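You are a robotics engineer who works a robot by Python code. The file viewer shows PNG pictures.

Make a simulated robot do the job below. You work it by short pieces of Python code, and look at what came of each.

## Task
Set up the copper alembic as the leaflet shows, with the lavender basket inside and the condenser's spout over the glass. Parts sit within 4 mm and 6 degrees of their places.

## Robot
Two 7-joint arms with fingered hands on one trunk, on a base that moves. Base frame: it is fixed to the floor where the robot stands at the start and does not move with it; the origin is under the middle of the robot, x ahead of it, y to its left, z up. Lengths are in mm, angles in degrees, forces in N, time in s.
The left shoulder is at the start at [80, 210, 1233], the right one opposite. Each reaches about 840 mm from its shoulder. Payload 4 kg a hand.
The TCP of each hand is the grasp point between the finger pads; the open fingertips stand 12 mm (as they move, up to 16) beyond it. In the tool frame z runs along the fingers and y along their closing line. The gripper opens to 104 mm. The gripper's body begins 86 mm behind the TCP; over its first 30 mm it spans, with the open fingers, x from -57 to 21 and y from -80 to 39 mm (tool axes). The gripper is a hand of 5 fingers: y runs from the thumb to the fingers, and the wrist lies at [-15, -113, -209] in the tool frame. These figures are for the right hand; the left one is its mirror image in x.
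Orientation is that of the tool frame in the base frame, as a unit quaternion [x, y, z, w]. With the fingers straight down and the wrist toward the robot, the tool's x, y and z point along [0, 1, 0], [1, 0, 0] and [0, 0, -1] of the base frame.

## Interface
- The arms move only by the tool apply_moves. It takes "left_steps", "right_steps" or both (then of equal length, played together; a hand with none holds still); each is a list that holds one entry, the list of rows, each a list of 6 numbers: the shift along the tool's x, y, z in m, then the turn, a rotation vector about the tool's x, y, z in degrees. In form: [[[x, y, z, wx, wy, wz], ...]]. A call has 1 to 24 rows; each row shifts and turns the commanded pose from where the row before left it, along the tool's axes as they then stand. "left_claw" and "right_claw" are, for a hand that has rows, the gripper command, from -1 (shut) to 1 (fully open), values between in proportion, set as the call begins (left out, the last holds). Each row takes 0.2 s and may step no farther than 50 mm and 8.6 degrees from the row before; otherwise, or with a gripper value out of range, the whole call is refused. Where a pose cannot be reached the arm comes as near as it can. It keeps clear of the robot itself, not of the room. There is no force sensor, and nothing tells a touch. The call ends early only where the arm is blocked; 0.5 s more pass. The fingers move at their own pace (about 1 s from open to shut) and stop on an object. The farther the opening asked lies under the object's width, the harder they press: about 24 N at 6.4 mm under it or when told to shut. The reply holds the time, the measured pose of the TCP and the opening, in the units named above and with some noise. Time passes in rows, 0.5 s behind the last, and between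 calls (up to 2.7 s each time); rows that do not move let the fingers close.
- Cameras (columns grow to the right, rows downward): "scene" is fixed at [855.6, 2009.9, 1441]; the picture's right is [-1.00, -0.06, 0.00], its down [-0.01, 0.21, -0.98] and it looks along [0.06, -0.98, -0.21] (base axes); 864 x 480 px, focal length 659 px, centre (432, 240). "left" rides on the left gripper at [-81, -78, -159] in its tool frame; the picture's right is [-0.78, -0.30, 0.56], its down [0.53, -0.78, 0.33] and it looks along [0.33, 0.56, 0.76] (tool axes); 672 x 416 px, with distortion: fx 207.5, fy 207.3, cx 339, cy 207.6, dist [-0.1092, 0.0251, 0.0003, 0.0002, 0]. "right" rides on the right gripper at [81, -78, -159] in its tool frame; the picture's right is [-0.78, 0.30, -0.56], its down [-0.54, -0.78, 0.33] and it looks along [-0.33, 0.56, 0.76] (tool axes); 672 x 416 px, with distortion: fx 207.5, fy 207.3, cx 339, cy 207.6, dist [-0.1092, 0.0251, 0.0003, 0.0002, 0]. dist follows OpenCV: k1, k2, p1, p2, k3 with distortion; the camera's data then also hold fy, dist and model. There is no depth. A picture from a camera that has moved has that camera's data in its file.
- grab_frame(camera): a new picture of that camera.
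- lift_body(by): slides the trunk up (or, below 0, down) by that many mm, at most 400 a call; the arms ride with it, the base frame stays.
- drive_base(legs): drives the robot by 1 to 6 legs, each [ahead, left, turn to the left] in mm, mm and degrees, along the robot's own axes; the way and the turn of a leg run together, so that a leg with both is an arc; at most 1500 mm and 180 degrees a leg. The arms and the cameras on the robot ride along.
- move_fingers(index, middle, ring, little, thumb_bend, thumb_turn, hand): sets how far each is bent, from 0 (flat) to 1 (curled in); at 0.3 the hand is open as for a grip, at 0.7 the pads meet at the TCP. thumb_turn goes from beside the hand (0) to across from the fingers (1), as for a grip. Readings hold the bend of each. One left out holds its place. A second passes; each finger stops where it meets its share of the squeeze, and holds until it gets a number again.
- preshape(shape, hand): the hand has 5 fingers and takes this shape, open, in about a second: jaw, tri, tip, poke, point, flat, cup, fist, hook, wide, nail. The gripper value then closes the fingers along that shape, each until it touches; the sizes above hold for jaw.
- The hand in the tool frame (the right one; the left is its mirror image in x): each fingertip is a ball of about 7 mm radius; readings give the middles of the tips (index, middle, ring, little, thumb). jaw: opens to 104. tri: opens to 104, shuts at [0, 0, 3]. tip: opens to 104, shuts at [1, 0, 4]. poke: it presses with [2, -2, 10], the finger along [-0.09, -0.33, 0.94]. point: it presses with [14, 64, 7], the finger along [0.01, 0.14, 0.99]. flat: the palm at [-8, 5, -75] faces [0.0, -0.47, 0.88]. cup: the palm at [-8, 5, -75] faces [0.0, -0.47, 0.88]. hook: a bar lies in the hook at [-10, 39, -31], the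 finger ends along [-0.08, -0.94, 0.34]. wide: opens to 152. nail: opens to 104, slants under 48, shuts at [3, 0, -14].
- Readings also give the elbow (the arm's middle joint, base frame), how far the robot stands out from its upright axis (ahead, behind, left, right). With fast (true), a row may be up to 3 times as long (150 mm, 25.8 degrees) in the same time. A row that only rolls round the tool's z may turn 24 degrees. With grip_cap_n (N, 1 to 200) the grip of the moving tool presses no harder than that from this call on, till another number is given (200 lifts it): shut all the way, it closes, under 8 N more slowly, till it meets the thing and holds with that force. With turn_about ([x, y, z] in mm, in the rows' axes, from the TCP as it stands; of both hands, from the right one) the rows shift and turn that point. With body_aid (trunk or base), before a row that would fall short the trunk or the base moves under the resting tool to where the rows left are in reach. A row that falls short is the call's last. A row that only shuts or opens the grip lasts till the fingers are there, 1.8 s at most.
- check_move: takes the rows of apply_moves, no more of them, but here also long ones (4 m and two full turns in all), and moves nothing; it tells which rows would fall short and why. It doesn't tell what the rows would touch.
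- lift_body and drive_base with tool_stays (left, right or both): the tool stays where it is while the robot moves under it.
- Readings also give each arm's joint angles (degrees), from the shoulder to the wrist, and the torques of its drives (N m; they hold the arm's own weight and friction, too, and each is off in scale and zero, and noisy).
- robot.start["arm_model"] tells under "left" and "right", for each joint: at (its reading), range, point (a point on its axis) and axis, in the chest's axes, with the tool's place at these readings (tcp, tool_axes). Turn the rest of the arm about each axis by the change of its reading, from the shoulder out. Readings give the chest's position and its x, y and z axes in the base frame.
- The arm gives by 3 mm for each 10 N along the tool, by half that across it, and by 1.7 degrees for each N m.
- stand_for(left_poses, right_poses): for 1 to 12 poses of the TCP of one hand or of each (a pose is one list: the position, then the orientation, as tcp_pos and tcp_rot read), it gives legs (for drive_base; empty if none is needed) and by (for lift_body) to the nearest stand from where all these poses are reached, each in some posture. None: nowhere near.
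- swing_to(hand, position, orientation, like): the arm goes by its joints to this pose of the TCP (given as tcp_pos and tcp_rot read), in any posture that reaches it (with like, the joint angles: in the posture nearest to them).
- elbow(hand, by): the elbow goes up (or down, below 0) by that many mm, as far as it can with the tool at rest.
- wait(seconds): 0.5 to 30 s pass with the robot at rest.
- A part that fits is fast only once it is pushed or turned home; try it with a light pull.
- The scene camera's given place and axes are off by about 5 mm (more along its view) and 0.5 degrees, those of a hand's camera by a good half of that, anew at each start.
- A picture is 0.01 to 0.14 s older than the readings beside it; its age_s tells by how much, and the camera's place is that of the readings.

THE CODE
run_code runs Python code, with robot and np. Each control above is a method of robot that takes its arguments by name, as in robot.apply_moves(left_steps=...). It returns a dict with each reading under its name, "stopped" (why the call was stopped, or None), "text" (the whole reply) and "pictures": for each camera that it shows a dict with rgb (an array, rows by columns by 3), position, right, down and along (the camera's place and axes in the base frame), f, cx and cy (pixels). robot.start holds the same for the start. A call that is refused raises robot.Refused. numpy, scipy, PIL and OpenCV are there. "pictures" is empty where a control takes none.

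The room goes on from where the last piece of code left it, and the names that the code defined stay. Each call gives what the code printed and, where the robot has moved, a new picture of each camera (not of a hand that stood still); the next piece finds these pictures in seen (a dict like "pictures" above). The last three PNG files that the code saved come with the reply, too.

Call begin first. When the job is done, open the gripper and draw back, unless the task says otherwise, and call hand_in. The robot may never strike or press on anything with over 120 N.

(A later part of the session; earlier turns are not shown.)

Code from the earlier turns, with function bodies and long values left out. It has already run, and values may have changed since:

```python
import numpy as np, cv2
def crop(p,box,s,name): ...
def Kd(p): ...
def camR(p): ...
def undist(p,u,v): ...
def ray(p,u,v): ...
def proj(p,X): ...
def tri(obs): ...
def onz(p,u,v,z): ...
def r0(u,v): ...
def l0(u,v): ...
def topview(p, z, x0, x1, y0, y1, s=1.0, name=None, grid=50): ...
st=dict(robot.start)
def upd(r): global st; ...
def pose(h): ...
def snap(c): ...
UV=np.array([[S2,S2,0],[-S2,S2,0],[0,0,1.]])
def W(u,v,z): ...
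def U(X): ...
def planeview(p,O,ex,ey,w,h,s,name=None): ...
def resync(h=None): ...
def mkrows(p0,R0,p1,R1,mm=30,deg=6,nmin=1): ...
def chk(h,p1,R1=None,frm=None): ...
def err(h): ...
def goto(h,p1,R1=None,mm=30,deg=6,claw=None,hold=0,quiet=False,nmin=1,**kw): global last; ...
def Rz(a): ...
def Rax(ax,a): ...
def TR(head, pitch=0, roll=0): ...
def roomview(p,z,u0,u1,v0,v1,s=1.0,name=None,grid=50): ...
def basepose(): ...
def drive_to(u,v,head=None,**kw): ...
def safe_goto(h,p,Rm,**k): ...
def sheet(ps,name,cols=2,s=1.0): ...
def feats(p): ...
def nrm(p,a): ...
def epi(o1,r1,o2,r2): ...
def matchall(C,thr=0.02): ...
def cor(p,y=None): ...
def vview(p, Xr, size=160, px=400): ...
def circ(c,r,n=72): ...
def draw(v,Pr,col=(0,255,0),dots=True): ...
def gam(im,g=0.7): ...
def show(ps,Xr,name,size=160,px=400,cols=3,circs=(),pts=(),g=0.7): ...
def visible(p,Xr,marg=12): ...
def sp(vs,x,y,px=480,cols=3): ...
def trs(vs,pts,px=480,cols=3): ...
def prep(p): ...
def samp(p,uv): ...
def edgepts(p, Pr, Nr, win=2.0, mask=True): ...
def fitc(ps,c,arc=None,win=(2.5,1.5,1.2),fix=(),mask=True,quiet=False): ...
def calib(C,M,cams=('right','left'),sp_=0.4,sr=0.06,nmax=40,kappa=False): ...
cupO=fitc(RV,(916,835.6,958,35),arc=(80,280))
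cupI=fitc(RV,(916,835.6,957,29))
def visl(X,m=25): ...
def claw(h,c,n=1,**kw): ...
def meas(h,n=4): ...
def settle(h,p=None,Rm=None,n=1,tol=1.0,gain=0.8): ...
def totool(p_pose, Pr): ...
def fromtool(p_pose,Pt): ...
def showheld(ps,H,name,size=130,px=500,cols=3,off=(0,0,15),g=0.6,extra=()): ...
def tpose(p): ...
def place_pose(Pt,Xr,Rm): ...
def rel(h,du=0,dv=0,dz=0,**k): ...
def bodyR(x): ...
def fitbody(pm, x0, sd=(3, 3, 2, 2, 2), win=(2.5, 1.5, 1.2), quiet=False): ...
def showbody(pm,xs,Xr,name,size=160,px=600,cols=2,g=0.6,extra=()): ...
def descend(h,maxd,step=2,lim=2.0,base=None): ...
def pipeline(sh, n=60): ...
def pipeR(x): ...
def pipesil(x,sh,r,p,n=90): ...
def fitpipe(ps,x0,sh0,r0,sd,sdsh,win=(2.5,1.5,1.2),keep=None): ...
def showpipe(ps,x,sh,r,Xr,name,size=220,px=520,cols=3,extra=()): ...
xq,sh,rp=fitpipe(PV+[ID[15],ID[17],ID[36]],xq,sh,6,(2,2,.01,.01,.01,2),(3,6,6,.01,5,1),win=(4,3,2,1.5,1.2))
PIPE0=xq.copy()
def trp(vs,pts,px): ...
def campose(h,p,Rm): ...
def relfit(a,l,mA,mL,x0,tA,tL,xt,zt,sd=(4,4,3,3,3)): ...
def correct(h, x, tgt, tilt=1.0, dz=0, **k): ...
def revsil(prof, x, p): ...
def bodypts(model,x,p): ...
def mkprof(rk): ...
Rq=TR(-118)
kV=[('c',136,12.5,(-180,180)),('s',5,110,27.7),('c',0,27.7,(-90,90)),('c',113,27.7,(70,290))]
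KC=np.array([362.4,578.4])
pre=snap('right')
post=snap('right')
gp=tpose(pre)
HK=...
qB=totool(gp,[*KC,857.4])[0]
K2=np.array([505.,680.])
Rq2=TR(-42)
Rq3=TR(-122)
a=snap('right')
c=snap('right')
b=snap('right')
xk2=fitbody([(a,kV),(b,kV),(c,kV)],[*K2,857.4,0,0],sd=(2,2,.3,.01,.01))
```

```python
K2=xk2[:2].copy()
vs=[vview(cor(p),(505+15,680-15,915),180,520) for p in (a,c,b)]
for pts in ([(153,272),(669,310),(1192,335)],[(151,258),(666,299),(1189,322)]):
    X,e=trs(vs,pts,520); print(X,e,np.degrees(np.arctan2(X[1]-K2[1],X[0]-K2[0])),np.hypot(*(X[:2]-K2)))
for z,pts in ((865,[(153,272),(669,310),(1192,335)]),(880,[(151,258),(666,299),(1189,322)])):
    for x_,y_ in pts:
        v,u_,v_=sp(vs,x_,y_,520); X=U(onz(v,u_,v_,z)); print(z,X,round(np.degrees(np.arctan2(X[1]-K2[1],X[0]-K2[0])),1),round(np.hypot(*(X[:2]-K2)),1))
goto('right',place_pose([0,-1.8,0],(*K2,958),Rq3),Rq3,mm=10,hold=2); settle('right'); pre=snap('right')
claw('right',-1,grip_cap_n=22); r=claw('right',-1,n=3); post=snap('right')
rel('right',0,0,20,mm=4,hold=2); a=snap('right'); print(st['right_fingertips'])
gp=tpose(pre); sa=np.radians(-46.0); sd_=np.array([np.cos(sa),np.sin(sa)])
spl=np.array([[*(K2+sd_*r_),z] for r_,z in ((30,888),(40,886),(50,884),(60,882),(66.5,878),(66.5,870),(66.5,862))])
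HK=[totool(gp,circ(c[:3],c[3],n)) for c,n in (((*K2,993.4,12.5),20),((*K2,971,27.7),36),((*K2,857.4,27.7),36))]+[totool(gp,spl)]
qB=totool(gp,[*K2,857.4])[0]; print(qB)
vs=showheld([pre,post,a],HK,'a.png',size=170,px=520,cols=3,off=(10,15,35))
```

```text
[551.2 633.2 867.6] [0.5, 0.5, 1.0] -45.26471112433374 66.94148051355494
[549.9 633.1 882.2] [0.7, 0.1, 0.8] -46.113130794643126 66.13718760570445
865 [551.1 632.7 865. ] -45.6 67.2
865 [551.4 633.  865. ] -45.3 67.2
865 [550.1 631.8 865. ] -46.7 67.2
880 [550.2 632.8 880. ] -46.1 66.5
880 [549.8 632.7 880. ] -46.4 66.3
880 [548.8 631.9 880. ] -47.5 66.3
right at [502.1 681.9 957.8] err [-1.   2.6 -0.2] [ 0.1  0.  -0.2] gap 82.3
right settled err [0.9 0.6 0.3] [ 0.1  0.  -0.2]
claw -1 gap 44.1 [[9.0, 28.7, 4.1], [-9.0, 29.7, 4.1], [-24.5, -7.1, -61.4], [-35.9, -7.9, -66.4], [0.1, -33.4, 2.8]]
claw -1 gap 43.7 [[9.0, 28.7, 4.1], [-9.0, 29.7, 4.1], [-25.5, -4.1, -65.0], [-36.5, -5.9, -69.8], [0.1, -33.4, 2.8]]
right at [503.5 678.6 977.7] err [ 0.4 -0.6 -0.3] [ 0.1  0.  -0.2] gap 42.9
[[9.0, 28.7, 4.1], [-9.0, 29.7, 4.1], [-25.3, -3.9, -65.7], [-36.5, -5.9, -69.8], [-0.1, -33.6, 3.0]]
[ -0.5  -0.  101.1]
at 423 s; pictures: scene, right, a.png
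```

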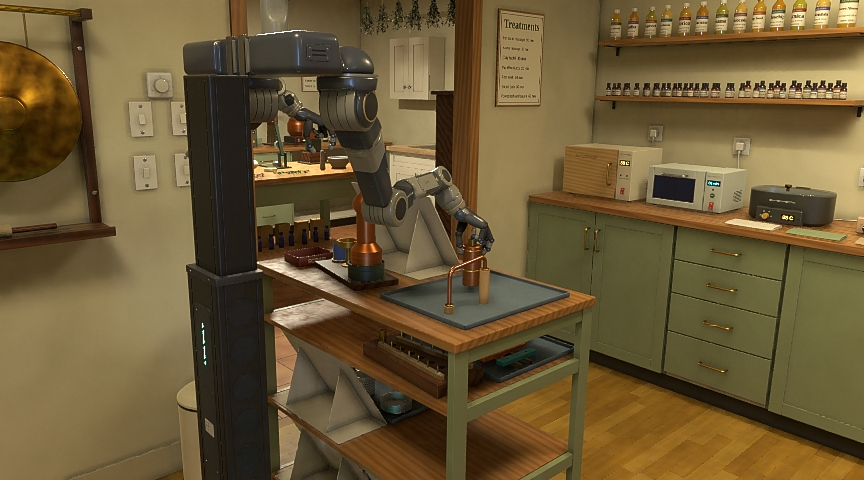

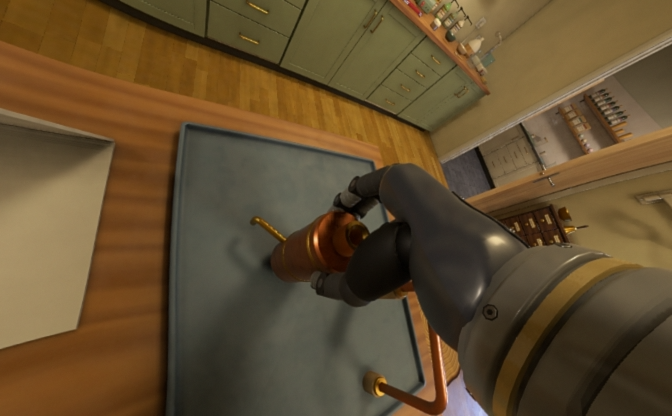

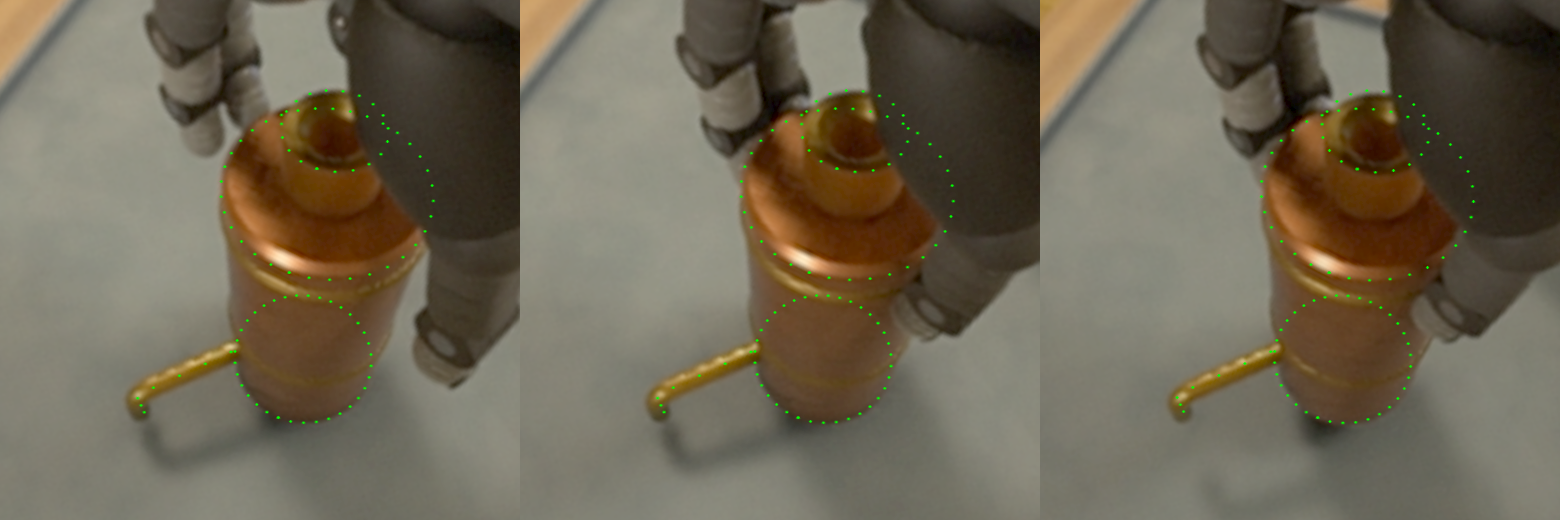

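```python
Rq4=TR(-86.9)
goto('right',W(505,700,1100),TR(-105),mm=20,quiet=True); goto('right',W(540,760,1170),Rq4,mm=20,quiet=True)
goto('left',W(870,850,1270),TR(-95,10),quiet=True); print(U(st['left_elbow']))
drive_to(563,1375,-90)
upd(robot.lift_body(by=45)); resync(); print(st['chest position'],st['trunk travel left (down, up)'])
print(chk('right',W(590,945,1245),Rq4)[:200])
print(U(st['right_tcp_pos']),U(st['left_tcp_pos']),U(st['right_elbow']),U(st['left_elbow']))
```

```text
[1037.7 1185.5 1268.5]
base [ 559.5 1376.   -90.2]
[1371.2, 572.7, 1446.2] [-824.0, 16.0]
every row is in reach
right fingertips at the last pose, as now bent (base frame): [[1076.0, 225.0, 1241.0], [1062.0, 236.0, 1241.0], [1072.0, 272.0, 1311.0], [1064.0, 281.0, 1315.0], [1110.0, 278.0, 
[ 539.2  838.4 1215.2] [ 869.5  924.8 1312.1] [ 433.  1142.9 1206.3] [1039.  1263.2 1312.4]
at 430 s; pictures: scene, right, left
```

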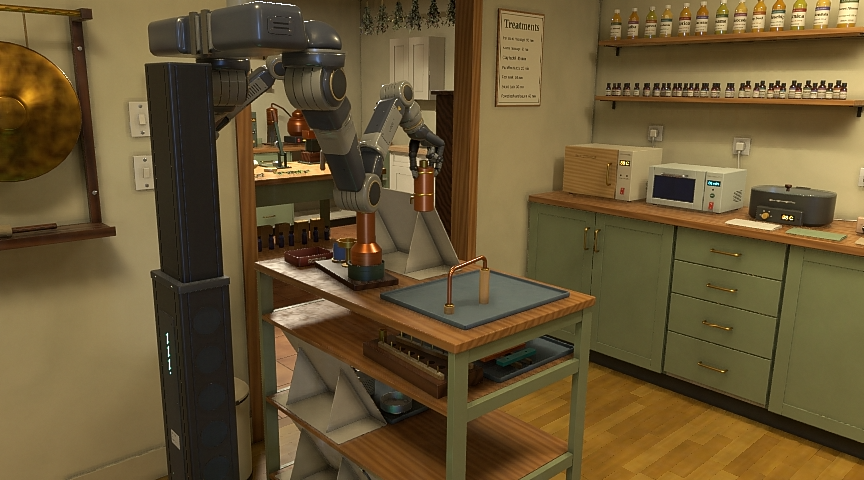

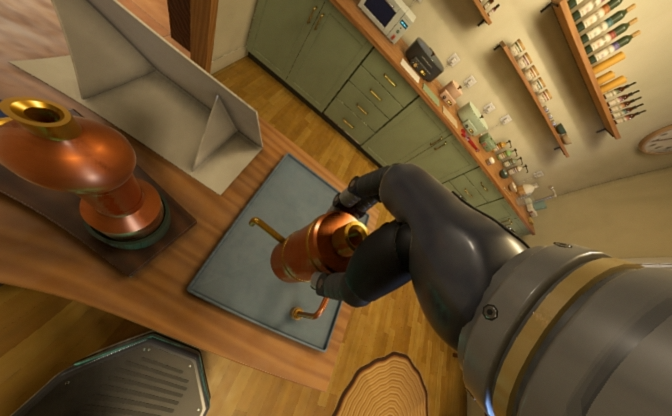

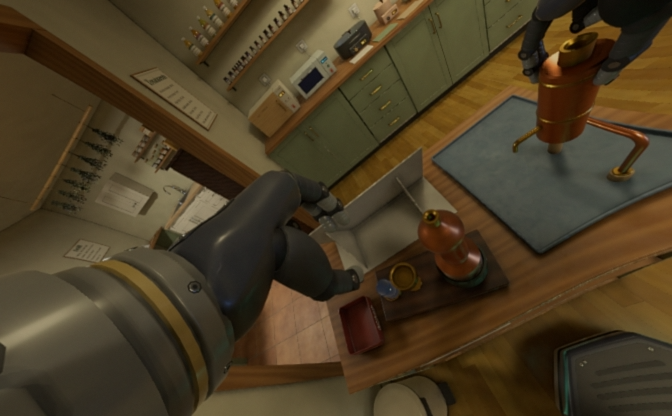

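```python
upd(robot.elbow(hand='left',by=-70)); print(U(st['left_elbow']),st['stands out'])
goto('right',W(580,945,1250),Rq4,mm=20,hold=1); print(U(st['right_elbow']),st['stands out'])
if st['stands out'][2]<520:
    drive_to(885,1376,-90)
    print(U(st['right_tcp_pos']),U(st['left_tcp_pos']),U(st['right_elbow']),U(st['left_elbow']))
```

```text
[ 977.3 1214.3 1248.4] [603.0, 270.0, 487.0, 295.0]
right at [ 580.3  946.8 1250.6] err [0.3 1.8 0.6] [-0.2  0.1 -0.2] gap 41.8
[ 450.8 1165.8 1200.1] [512.0, 270.0, 489.0, 298.0]
base [ 890.5 1379.8  -89.8]
[ 906.2  949.1 1248.9] [1196.3  928.9 1314.2] [ 774.9 1169.3 1197.3] [1305.9 1216.1 1248.8]
at 436 s; pictures: scene, right, left
```

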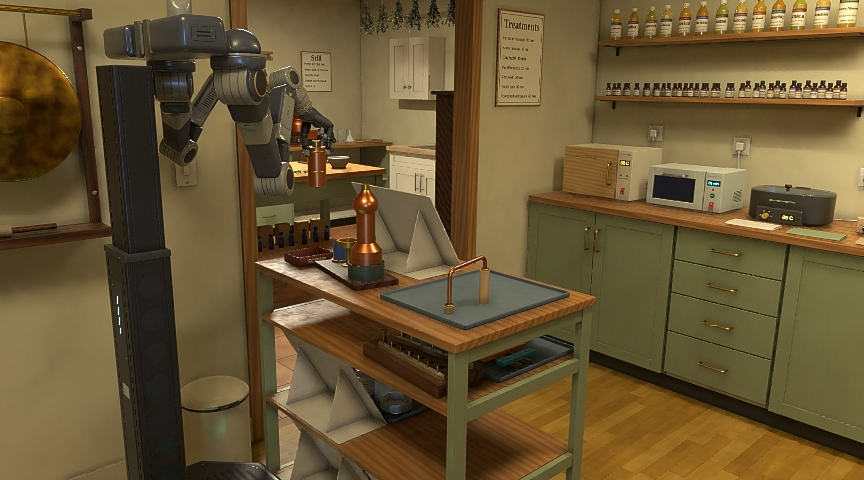

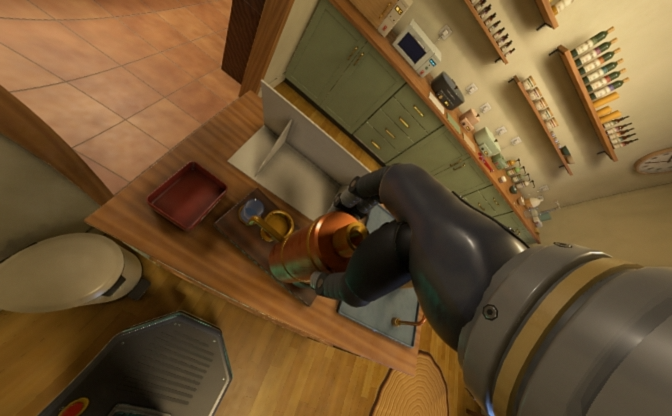

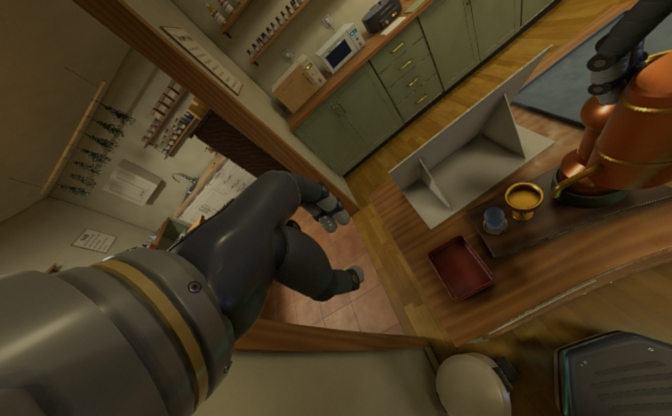

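```python
CUP=np.array([916.0,835.4])
goto('right',place_pose(qB,(925,870,1120),Rq4),Rq4,mm=20,quiet=True)
goto('right',place_pose(qB,(*CUP,1040),Rq4),Rq4,mm=20,hold=2); settle('right'); print(U(st['right_elbow']))
ob3=(W(1130,830,990),TR(-135,28)); q=campose('left',*ob3); print(U(q['position']),proj(q,W(*CUP,950)),proj(q,W(*CUP,1100)),chk('left',*ob3)[:100])
goto('left',W(1170,880,1150),TR(-115,20),quiet=True); print(U(st['left_elbow']))
goto('left',*ob3,hold=1); print(U(st['left_elbow']))
goto('right',place_pose(qB,(*CUP,975),Rq4),Rq4,mm=12,hold=3)
a=snap('right'); l=snap('left'); l['held']=tpose(a)
vs=showheld([a,l],HK,'a.png',size=200,px=720,cols=2,off=(15,0,70),extra=[cupO,cupI,(982.6,822.6,931,22)])
```

```text
right at [ 914.9  836.3 1140.1] err [-1.6  0.9 -1. ] [ 0.   0.  -0.2] gap 41.9
right settled err [ 0.4 -0.6  1.7] [0.2 0.2 0.3]
[ 757.1 1163.3 1194. ]
[1174.6  988.8 1093.7] [[444. 137.]] [[385.8  34.7]] every row is in reach
left fingertips at the last pose, as now bent (base frame): [[1360.0, -204.0, 
[1186.  1293.4 1163.6]
left at [1129.7  831.7  989.3] err [-0.3  1.7 -0.7] [ 0.1 -0.   0.5] gap 41.7
[1208.5 1250.8 1173.2]
right at [ 916.8  836.1 1077.5] err [0.3 0.7 1.4] [0.1 0.  0.3] gap 42.1
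at 445 s; pictures: scene, right, left, a.png
```

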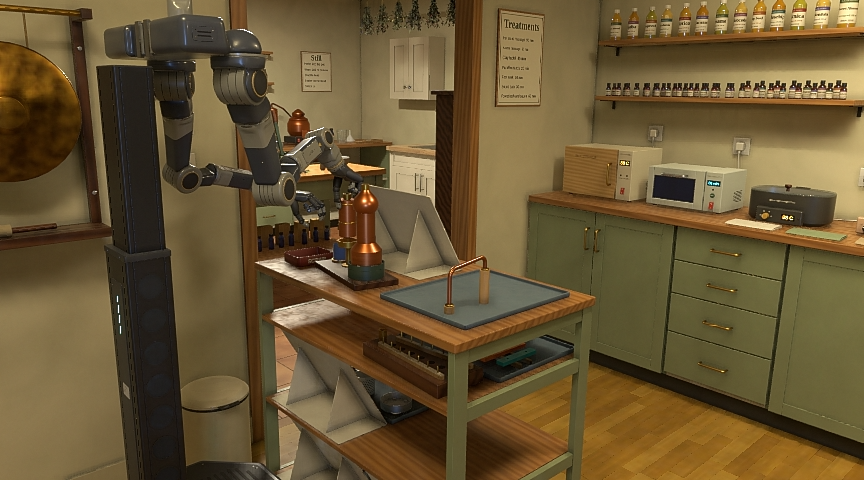

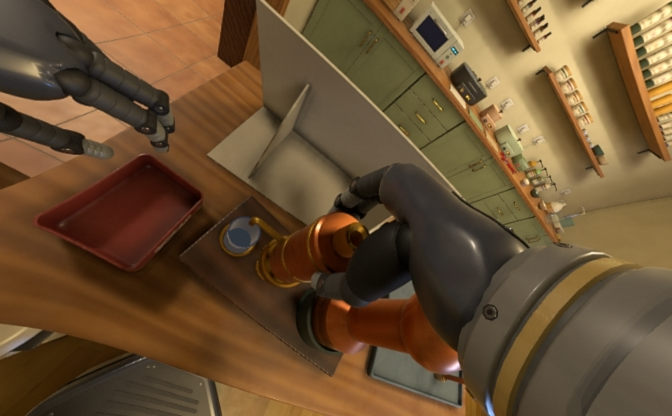

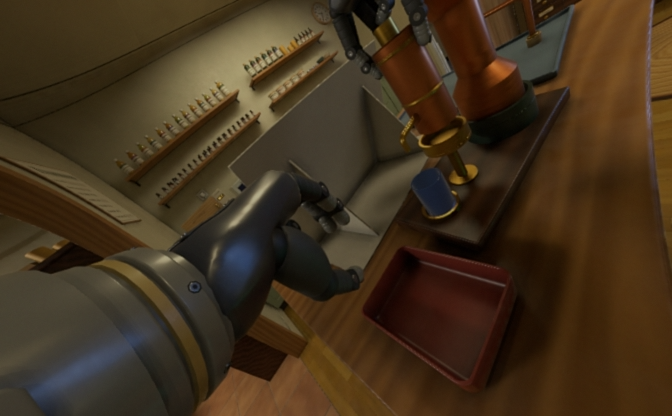

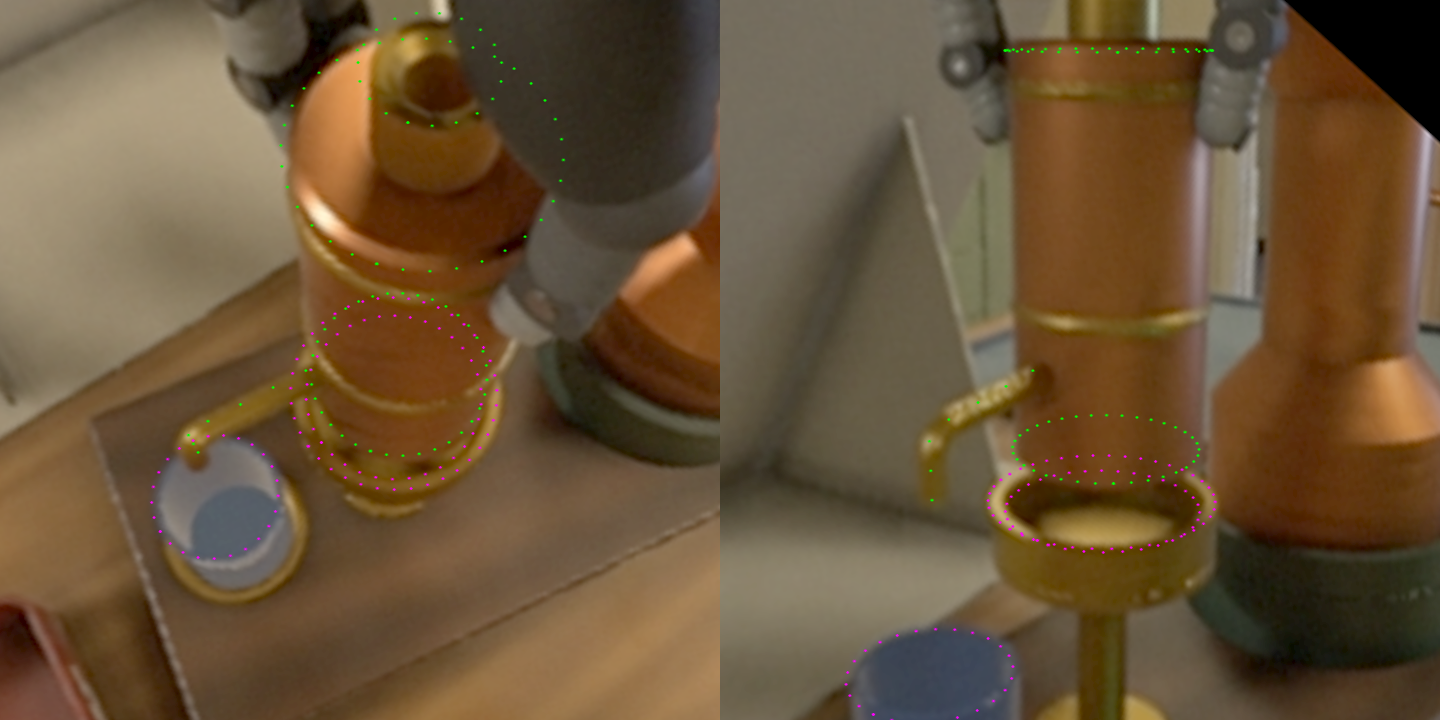

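```python
conR=[('s',5,95,27.7,(-1,)),('s',5,60,27.7,(1,)),('c',0,27.7,(-80,80)),('c',113.6,27.7,(-150,-80))]
conL=[('s',45,85,27.7),('s',8,22,27.7,(1,)),('c',0,27.7,(-70,70)),('s',119,133,12.5)]
cupR=[('c',958,34.3,(-100,-55)),('c',958,34.3,(55,100)),('c',931,22,(0,1))][:2]
cupL=[('s',943,956,34.3),('s',890,920,7),('c',957,29.3,(-110,110))]
xc=np.array([*CUP,0,0,0]); x0=np.r_[fromtool(tpose(a),qB)[0],0,0]; print(x0)
x,(a2,l2)=relfit(a,l,conR,conL,x0,cupR,cupL,xc,958)
showbody([(a2,conR,cupR),(l2,conL,cupL)],[x,xc],(*CUP,1005),'a.png',size=190,px=760);
```

```text
[915.3 836.2 976.    0.    0. ]
  cam shift [ 0.9 -0.7 -0.3]
  cam shift [ 0.6 -0.3 -0.9]
  body [916.  837.2 974.3  -0.3   0.3] sd [0.3 0.3 0.3 0.3 0.3] n 128
  offset of held from target [0.  1.8] height over seat 16.3 tilt [-0.3  0.3]
at 445 s; pictures: a.png
```

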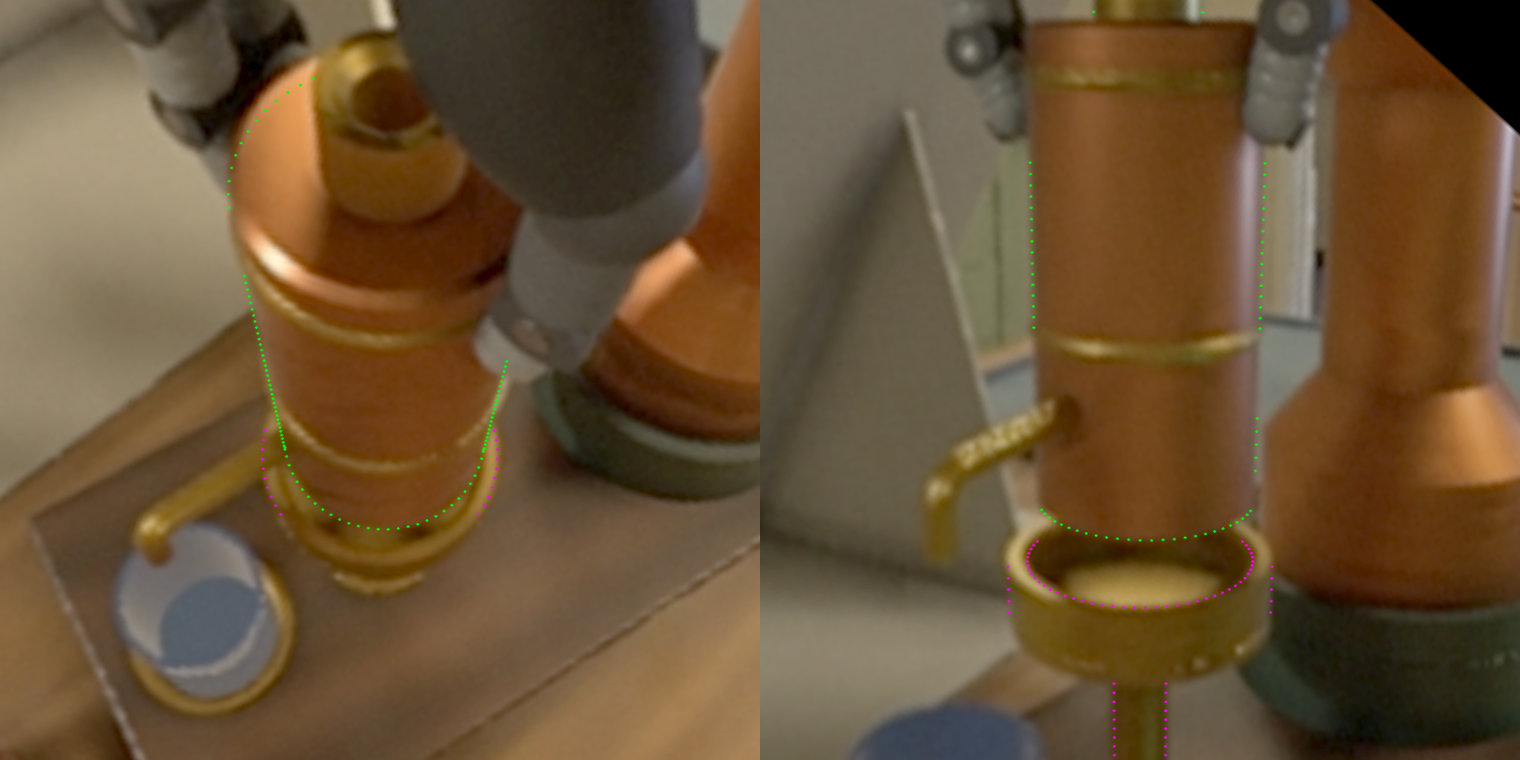

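```python
vs=[vview(p,(*CUP,1005),190,760) for p in (a2,l2)]
X,e=tri([(vs[0],153,548),(vs[1],1700-760-0,0)]) if False else tri([(vs[0],154,549),(vs[1],940-760,555)]); X=U(X); print('spout tip',X,e,np.degrees(np.arctan2(X[1]-x[1],X[0]-x[0])))
rel('right',0,-1.7,-11,mm=4,hold=3)
a=snap('right'); l=snap('left')
conL2=[conL[0],conL[1],conL[3],('c',0,27.7,(-50,50))]; cupL2=cupL[:2]+[('c',957,29.3,(-70,70))]
x,(a2,l2)=relfit(a,l,conR,conL2,[*CUP,x[2]-11,0,0],cupR,cupL2,xc,958)
showbody([(a2,conR,cupR),(l2,conL2,cupL2)],[x,xc],(*CUP,985),'a.png',size=170,px=760);
```

```text
spout tip [983.  824.7 980.8] [0.7, 0.7] -10.636808209002158
right at [ 917.3  832.8 1066. ] err [ 0.8 -0.9  0.9] [0.1 0.  0.3] gap 42.1
  cam shift [ 0.  -0.1 -0.2]
  cam shift [ 0.9 -0.1 -0.9]
  body [917.  835.1 963.6  -0.5   0.2] sd [0.3 0.3 0.3 0.3 0.3] n 137
  offset of held from target [ 1.  -0.3] height over seat 5.6 tilt [-0.5  0.2]
at 446 s; pictures: scene, right, a.png
```

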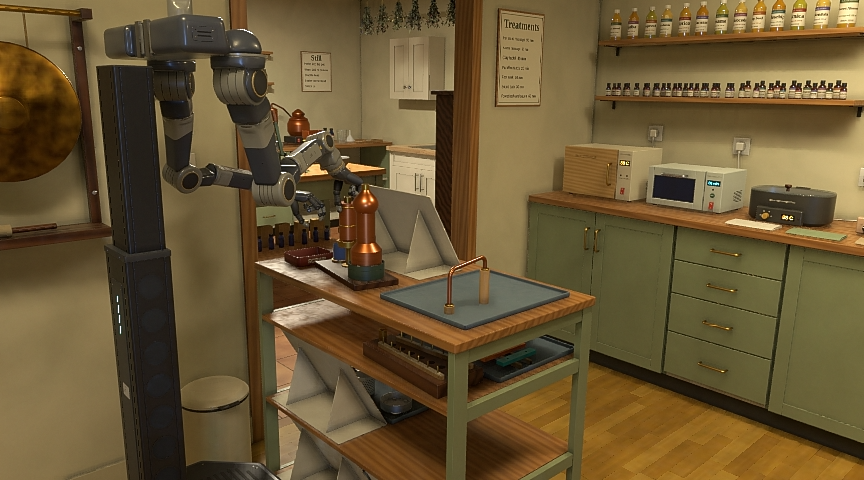

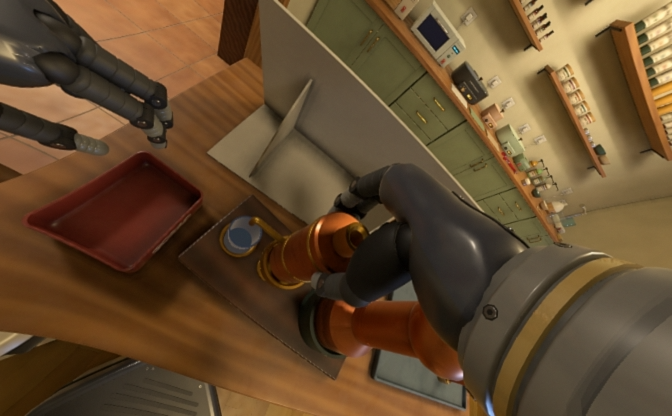

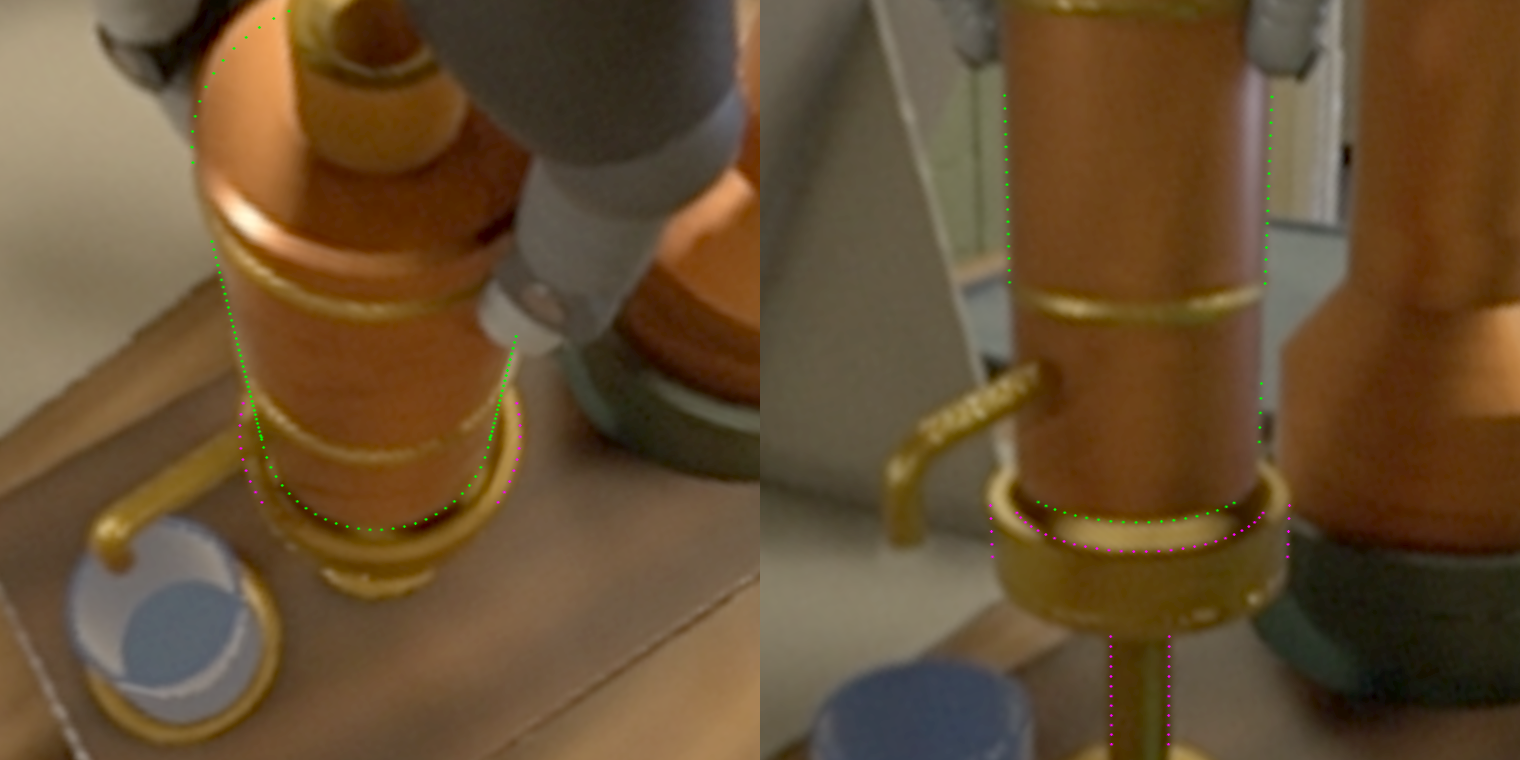

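```python
rel('right',-0.8,0.2,0,hold=1)
descend('right',25,1.5,lim=2.4,base=0.9)
a=snap('right'); l=snap('left')
conL3=[conL[0],conL[3],('c',116,27.2,(-80,80))]
x,(a2,l2)=relfit(a,l,[conR[0],conR[3]],conL3,[*CUP,fromtool(tpose(a),qB)[0][2]-1,0,0],cupR,cupL2,xc,945)
showbody([(a2,conR,cupR),(l2,conL3,cupL2)],[x,xc],(*CUP,985),'a.png',size=200,px=760);
```

```text
right at [ 917.3  832.8 1065.9] err [ 1.6 -1.1  0.8] [0.1 0.  0.3] gap 42.1
  d=1.5 z=1064.8 err [ 0.5 -0.8  1.2] [0.1 0.  0.3] tq 13.95 8.4 1.5 gap 42.1
  d=3.0 z=1062.4 err [ 0.6 -1.1  0.3] [0.1 0.  0.3] tq 13.86 8.44 1.53 gap 42.1
  d=4.5 z=1061.5 err [-0.5  0.4  0.9] [0.1 0.2 0.3] tq 13.94 8.28 1.52 gap 42.1
  d=6.0 z=1060.6 err [ 0.5 -0.   1.5] [0.1 0.2 0.3] tq 14.05 8.57 1.37 gap 42.2
  d=7.5 z=1059.1 err [ 2.  -0.   1.5] [0.1 0.2 0.3] tq 14.07 8.52 1.53 gap 42.1
  d=9.0 z=1058.5 err [ 0.  -1.7  2.4] [0.1 0.2 0.3] tq 13.97 8.79 1.4 gap 42.1
  d=10.5 z=1056.2 err [0.  0.6 1.6] [0.1 0.  0.3] tq 13.86 8.66 1.5 gap 42.0
  d=12.0 z=1055.0 err [0.3 0.4 1.9] [0.1 0.  0.3] tq 13.71 8.46 1.47 gap 42.0
  d=13.5 z=1053.0 err [0.7 0.2 1.4] [0.1 0.  0.3] tq 13.57 8.4 1.48 gap 42.0
  d=15.0 z=1051.1 err [0.8 0.6 1. ] [0.1 0.  0.3] tq 13.71 8.41 1.53 gap 42.0
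  d=16.5 z=1048.7 err [0.  0.7 0.1] [0.1 0.  0.3] tq 13.82 8.5 1.45 gap 42.2
  d=18.0 z=1047.8 err [ 1.  -0.9  0.7] [0.1 0.  0.3] tq 13.95 8.59 1.47 gap 42.2
  d=19.5 z=1047.4 err [ 1.  -0.4  1.8] [0.1 0.2 0.3] tq 13.43 7.45 1.16 gap 42.2
  d=21.0 z=1046.4 err [ 0.2 -0.4  2.3] [0.1 0.2 0.3] tq 11.93 6.17 0.76 gap 42.3
  d=22.5 z=1046.2 err [ 0.2 -0.4  3.6] [0.1 0.2 0.3] tq 10.02 4.95 0.37 gap 42.3
  cam shift [ 0.6 -0.4 -0.3]
  cam shift [ 0.3 -0.5 -0. ]
  body [913.7 834.7 948.1   0.1   0.4] sd [0.7 0.7 0.4 0.6 0.7] n 102
  offset of held from target [-2.3 -0.7] height over seat 3.1 tilt [0.1 0.4]
at 455 s; pictures: scene, right, a.png
```

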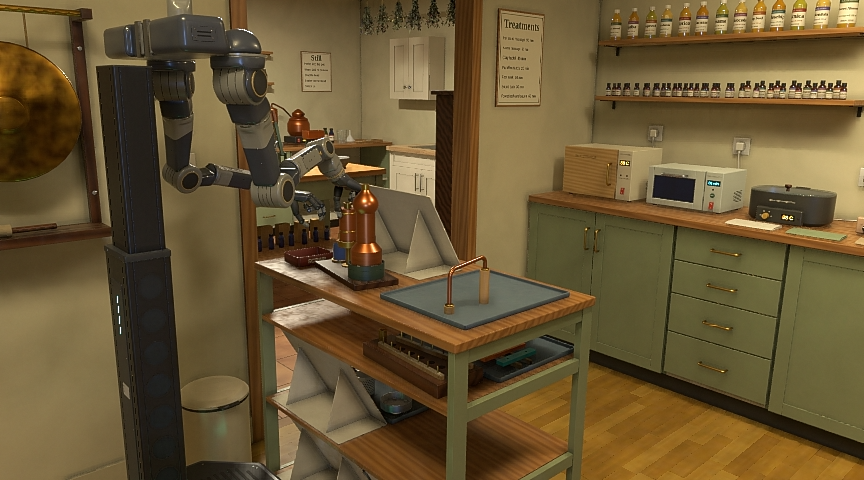

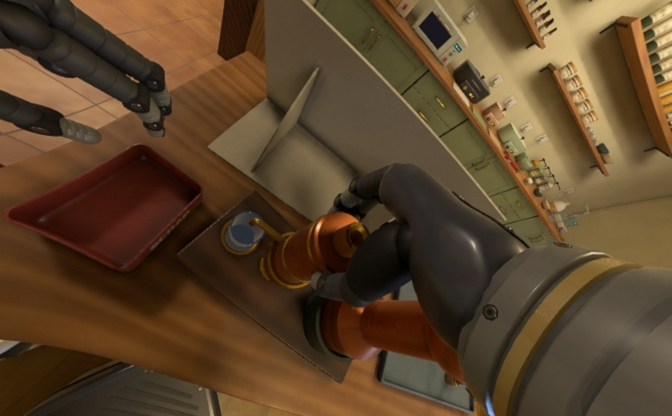

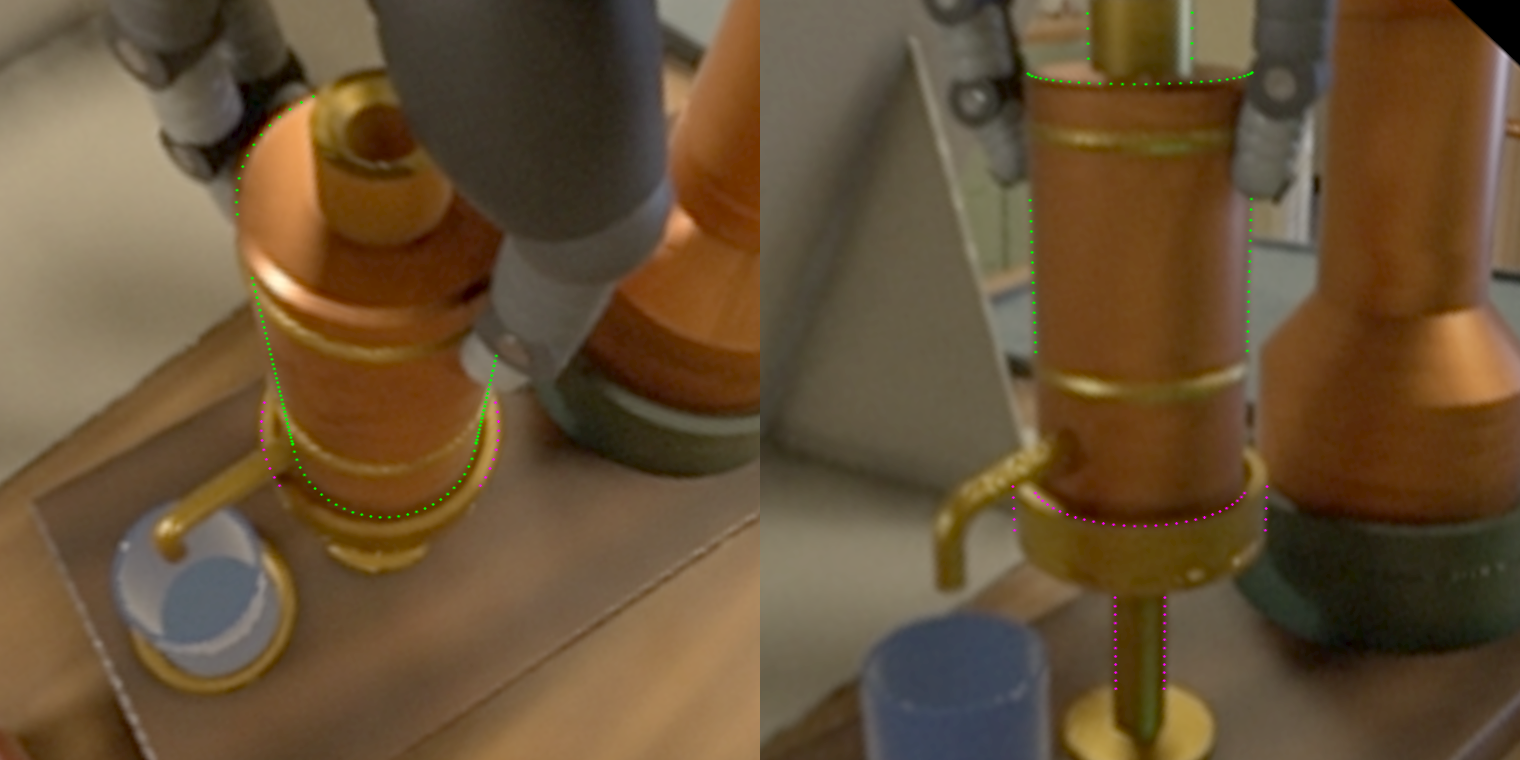

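```python
rel('right',0,0,2.8,hold=1); claw('right',0.45,n=2)
rel('right',0,0,60,mm=12,hold=2); a=snap('right'); l=snap('left')
goto('right',W(915,838,1200),mm=20,hold=2); b=snap('right')
goto('right',W(830,830,1220),TR(-90),mm=20,hold=2); c=snap('right')
goto('right',W(760,820,1220),TR(-75),mm=20,hold=2); d=snap('right'); print(U(st['right_elbow']))
goto('left',W(1100,840,1120),TR(-135,28),hold=2); l2=snap('left'); print(U(st['left_elbow']))
SV=[a,b,c,d,l,l2]
vs=show(SV,(*CUP,1075),'a.png',100,480,circs=[(*CUP,1081.5,12.5)],g=0.6)
vs2=show(SV,(782.5,860.3,1150),'b.png',100,480,circs=[(782.5,860.3,1159,12.5)],g=0.6)
```

```text
right at [ 916.1  833.6 1046.4] err [ 0.3 -0.3  1. ] [0.1 0.  0.3] gap 42.3
claw 0.45 gap 75.3 [[9.6, 44.2, 4.5], [-10.2, 44.7, 3.6], [-25.2, -6.8, -56.0], [-36.6, -7.6, -63.0], [0.7, -46.4, 2.8]]
right at [ 916.3  835.1 1107.7] err [0.5 1.2 2.3] [0.1 0.2 0.3] gap 75.3
right at [ 916.1  838.3 1201.5] err [1.1 0.3 1.5] [0.1 0.2 0.3] gap 75.3
right at [ 829.2  829.9 1221.5] err [-0.8 -0.1  1.5] [0.2 0.1 0.4] gap 75.3
right at [ 761.3  820.6 1221. ] err [1.3 0.6 1. ] [ 0.   0.2 -0. ] gap 75.3
[ 711.1 1128.8 1203.1]
left at [1099.   841.3 1119.4] err [-1.   1.3 -0.6] [ 0.3 -0.2  0.1] gap 41.7
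[1215.5 1260.3 1176.3]
at 465 s; pictures: scene, right, left, a.png, b.png
```

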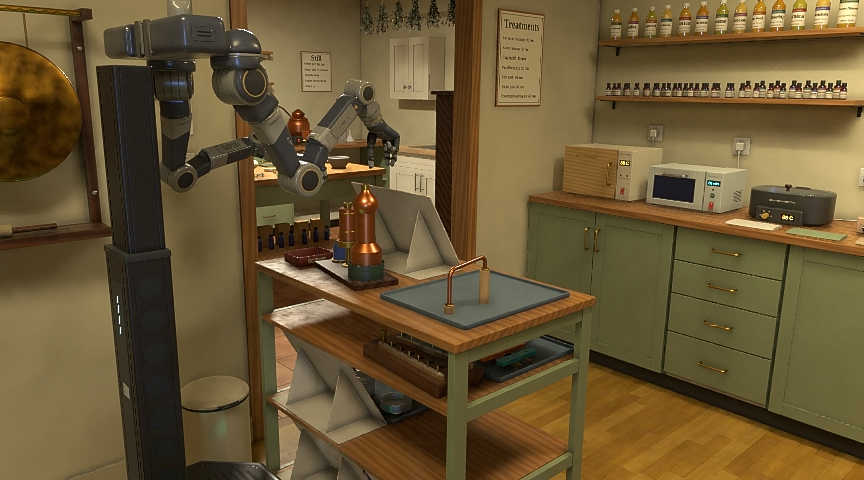

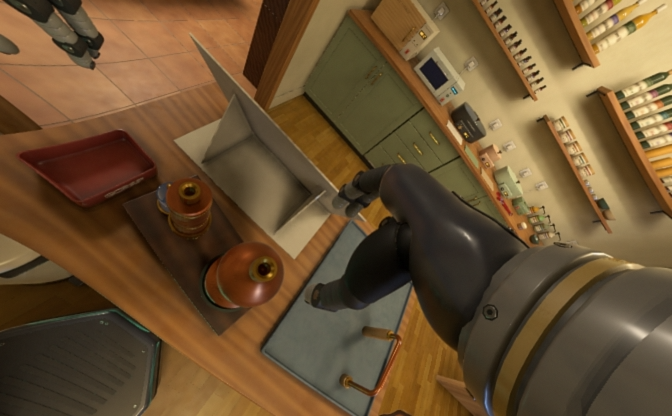

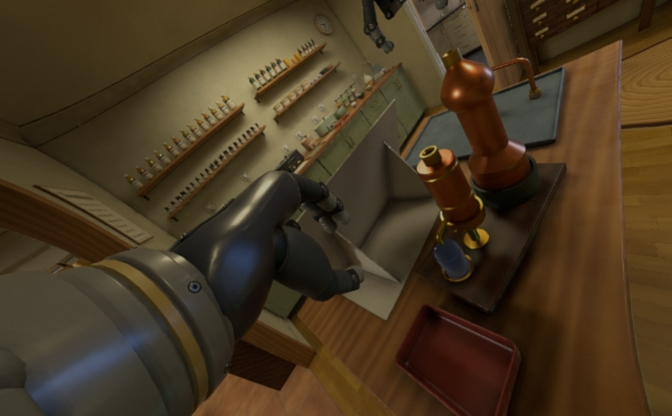

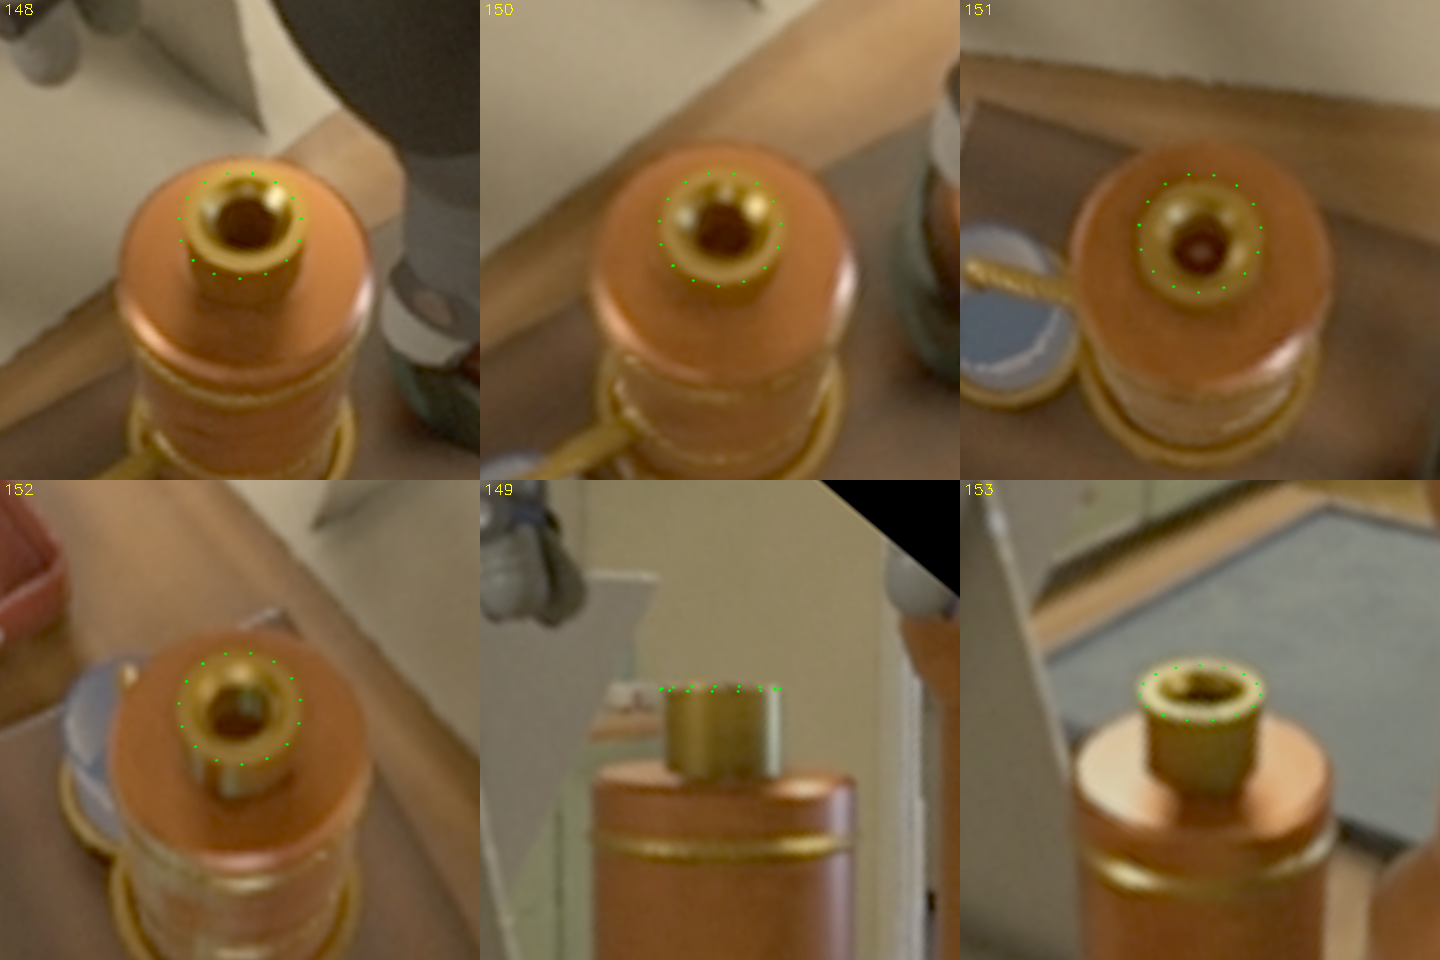

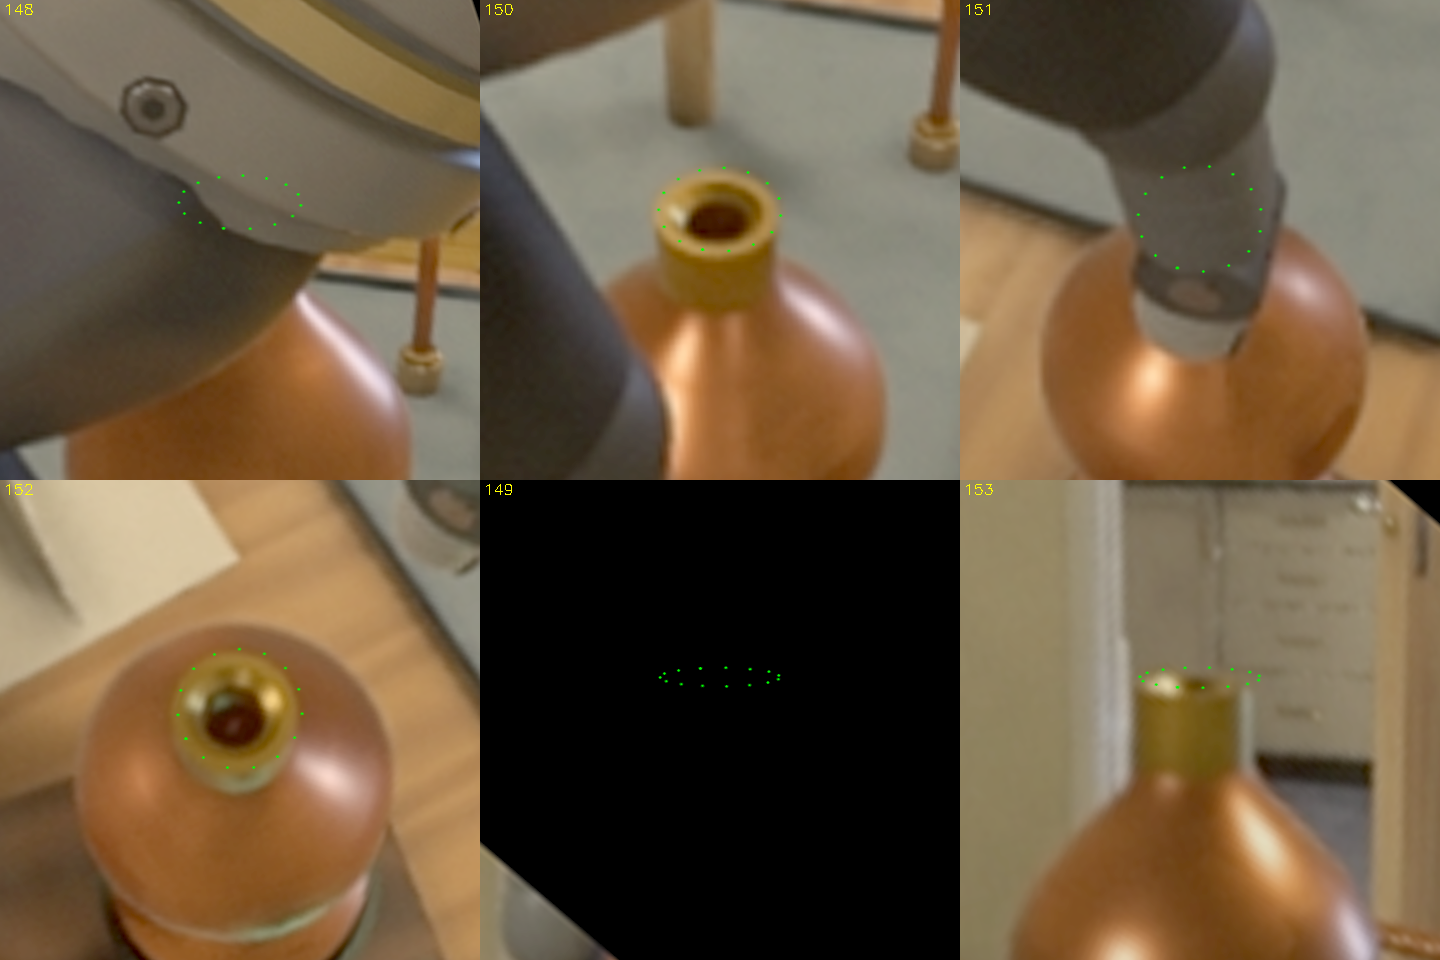

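```python
SB=fitc([a,b,c,d,l2],(915.7,836,1081.7,12.5),mask=False,fix=(3,)); SA=fitc([b,d,l2],(783.6,859.8,1158,12.5),mask=False,fix=(3,))
print(np.hypot(*(SB-SA)[:2]),np.degrees(np.arctan2(*(SB-SA)[1::-1])),SA[2]-SB[2])
goto('left',W(1170,900,1290),TR(-105,15),quiet=True); goto('right',W(700,850,1240),TR(-80),quiet=True); print(U(st['left_elbow']))
drive_to(530,1365,-90)
claw('right',-0.3,n=1)
sg=76.; slope=np.degrees(np.arctan2(sh[1]-sh[2],sh[0])); gloc=np.array([sg,0,sh[1]-(sh[1]-sh[2])*sg/sh[0]]); print(slope,gloc)
def gripR(x):
    Rp_=pipeR(x); ex=Rp_@np.array([np.cos(np.radians(slope)),0,-np.sin(np.radians(slope))]); ey=Rp_@np.array([0,-1.,0]); return UV@np.stack([ex,ey,np.cross(ex,ey)],1)
Rg=gripR(PIPE0); G0=pipeR(PIPE0)@gloc+PIPE0[:3]; print(G0,np.round(UV.T@Rg,2))
print(chk('right',W(*G0)+[0,0,80],Rg)[:300])
```

```text
fit [ 915.7  837.3 1080.8   12.5] n 331 med 0.38
  fit [ 783.7  860.  1157.6   12.5] n 213 med 0.29
133.95360177630417 -9.779064814333243 76.71455550982068
[1286.9 1234.7 1225.3]
base [ 521.4 1366.6  -89.8]
claw -0.3 gap 37.3 [[8.7, 24.9, 4.0], [-9.3, 24.7, 4.0], [-25.2, -6.8, -55.5], [-36.2, -8.3, -61.3], [0.0, -26.0, 3.2]]
8.578689695741215 [76.   0.  26.9]
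[398.4 810.  983.2] [[ 0.   1.  -0. ]
 [ 1.  -0.  -0.1]
 [-0.1  0.  -1. ]]
every row is in reach
right fingertips at the last pose, as now bent (base frame): [[876.0, 281.0, 1058.0], [863.0, 269.0, 1060.0], [836.0, 287.0, 1121.0], [828.0, 280.0, 1128.0], [834.0, 311.0, 1060.0]]
at 472 s; pictures: scene, right, left
```

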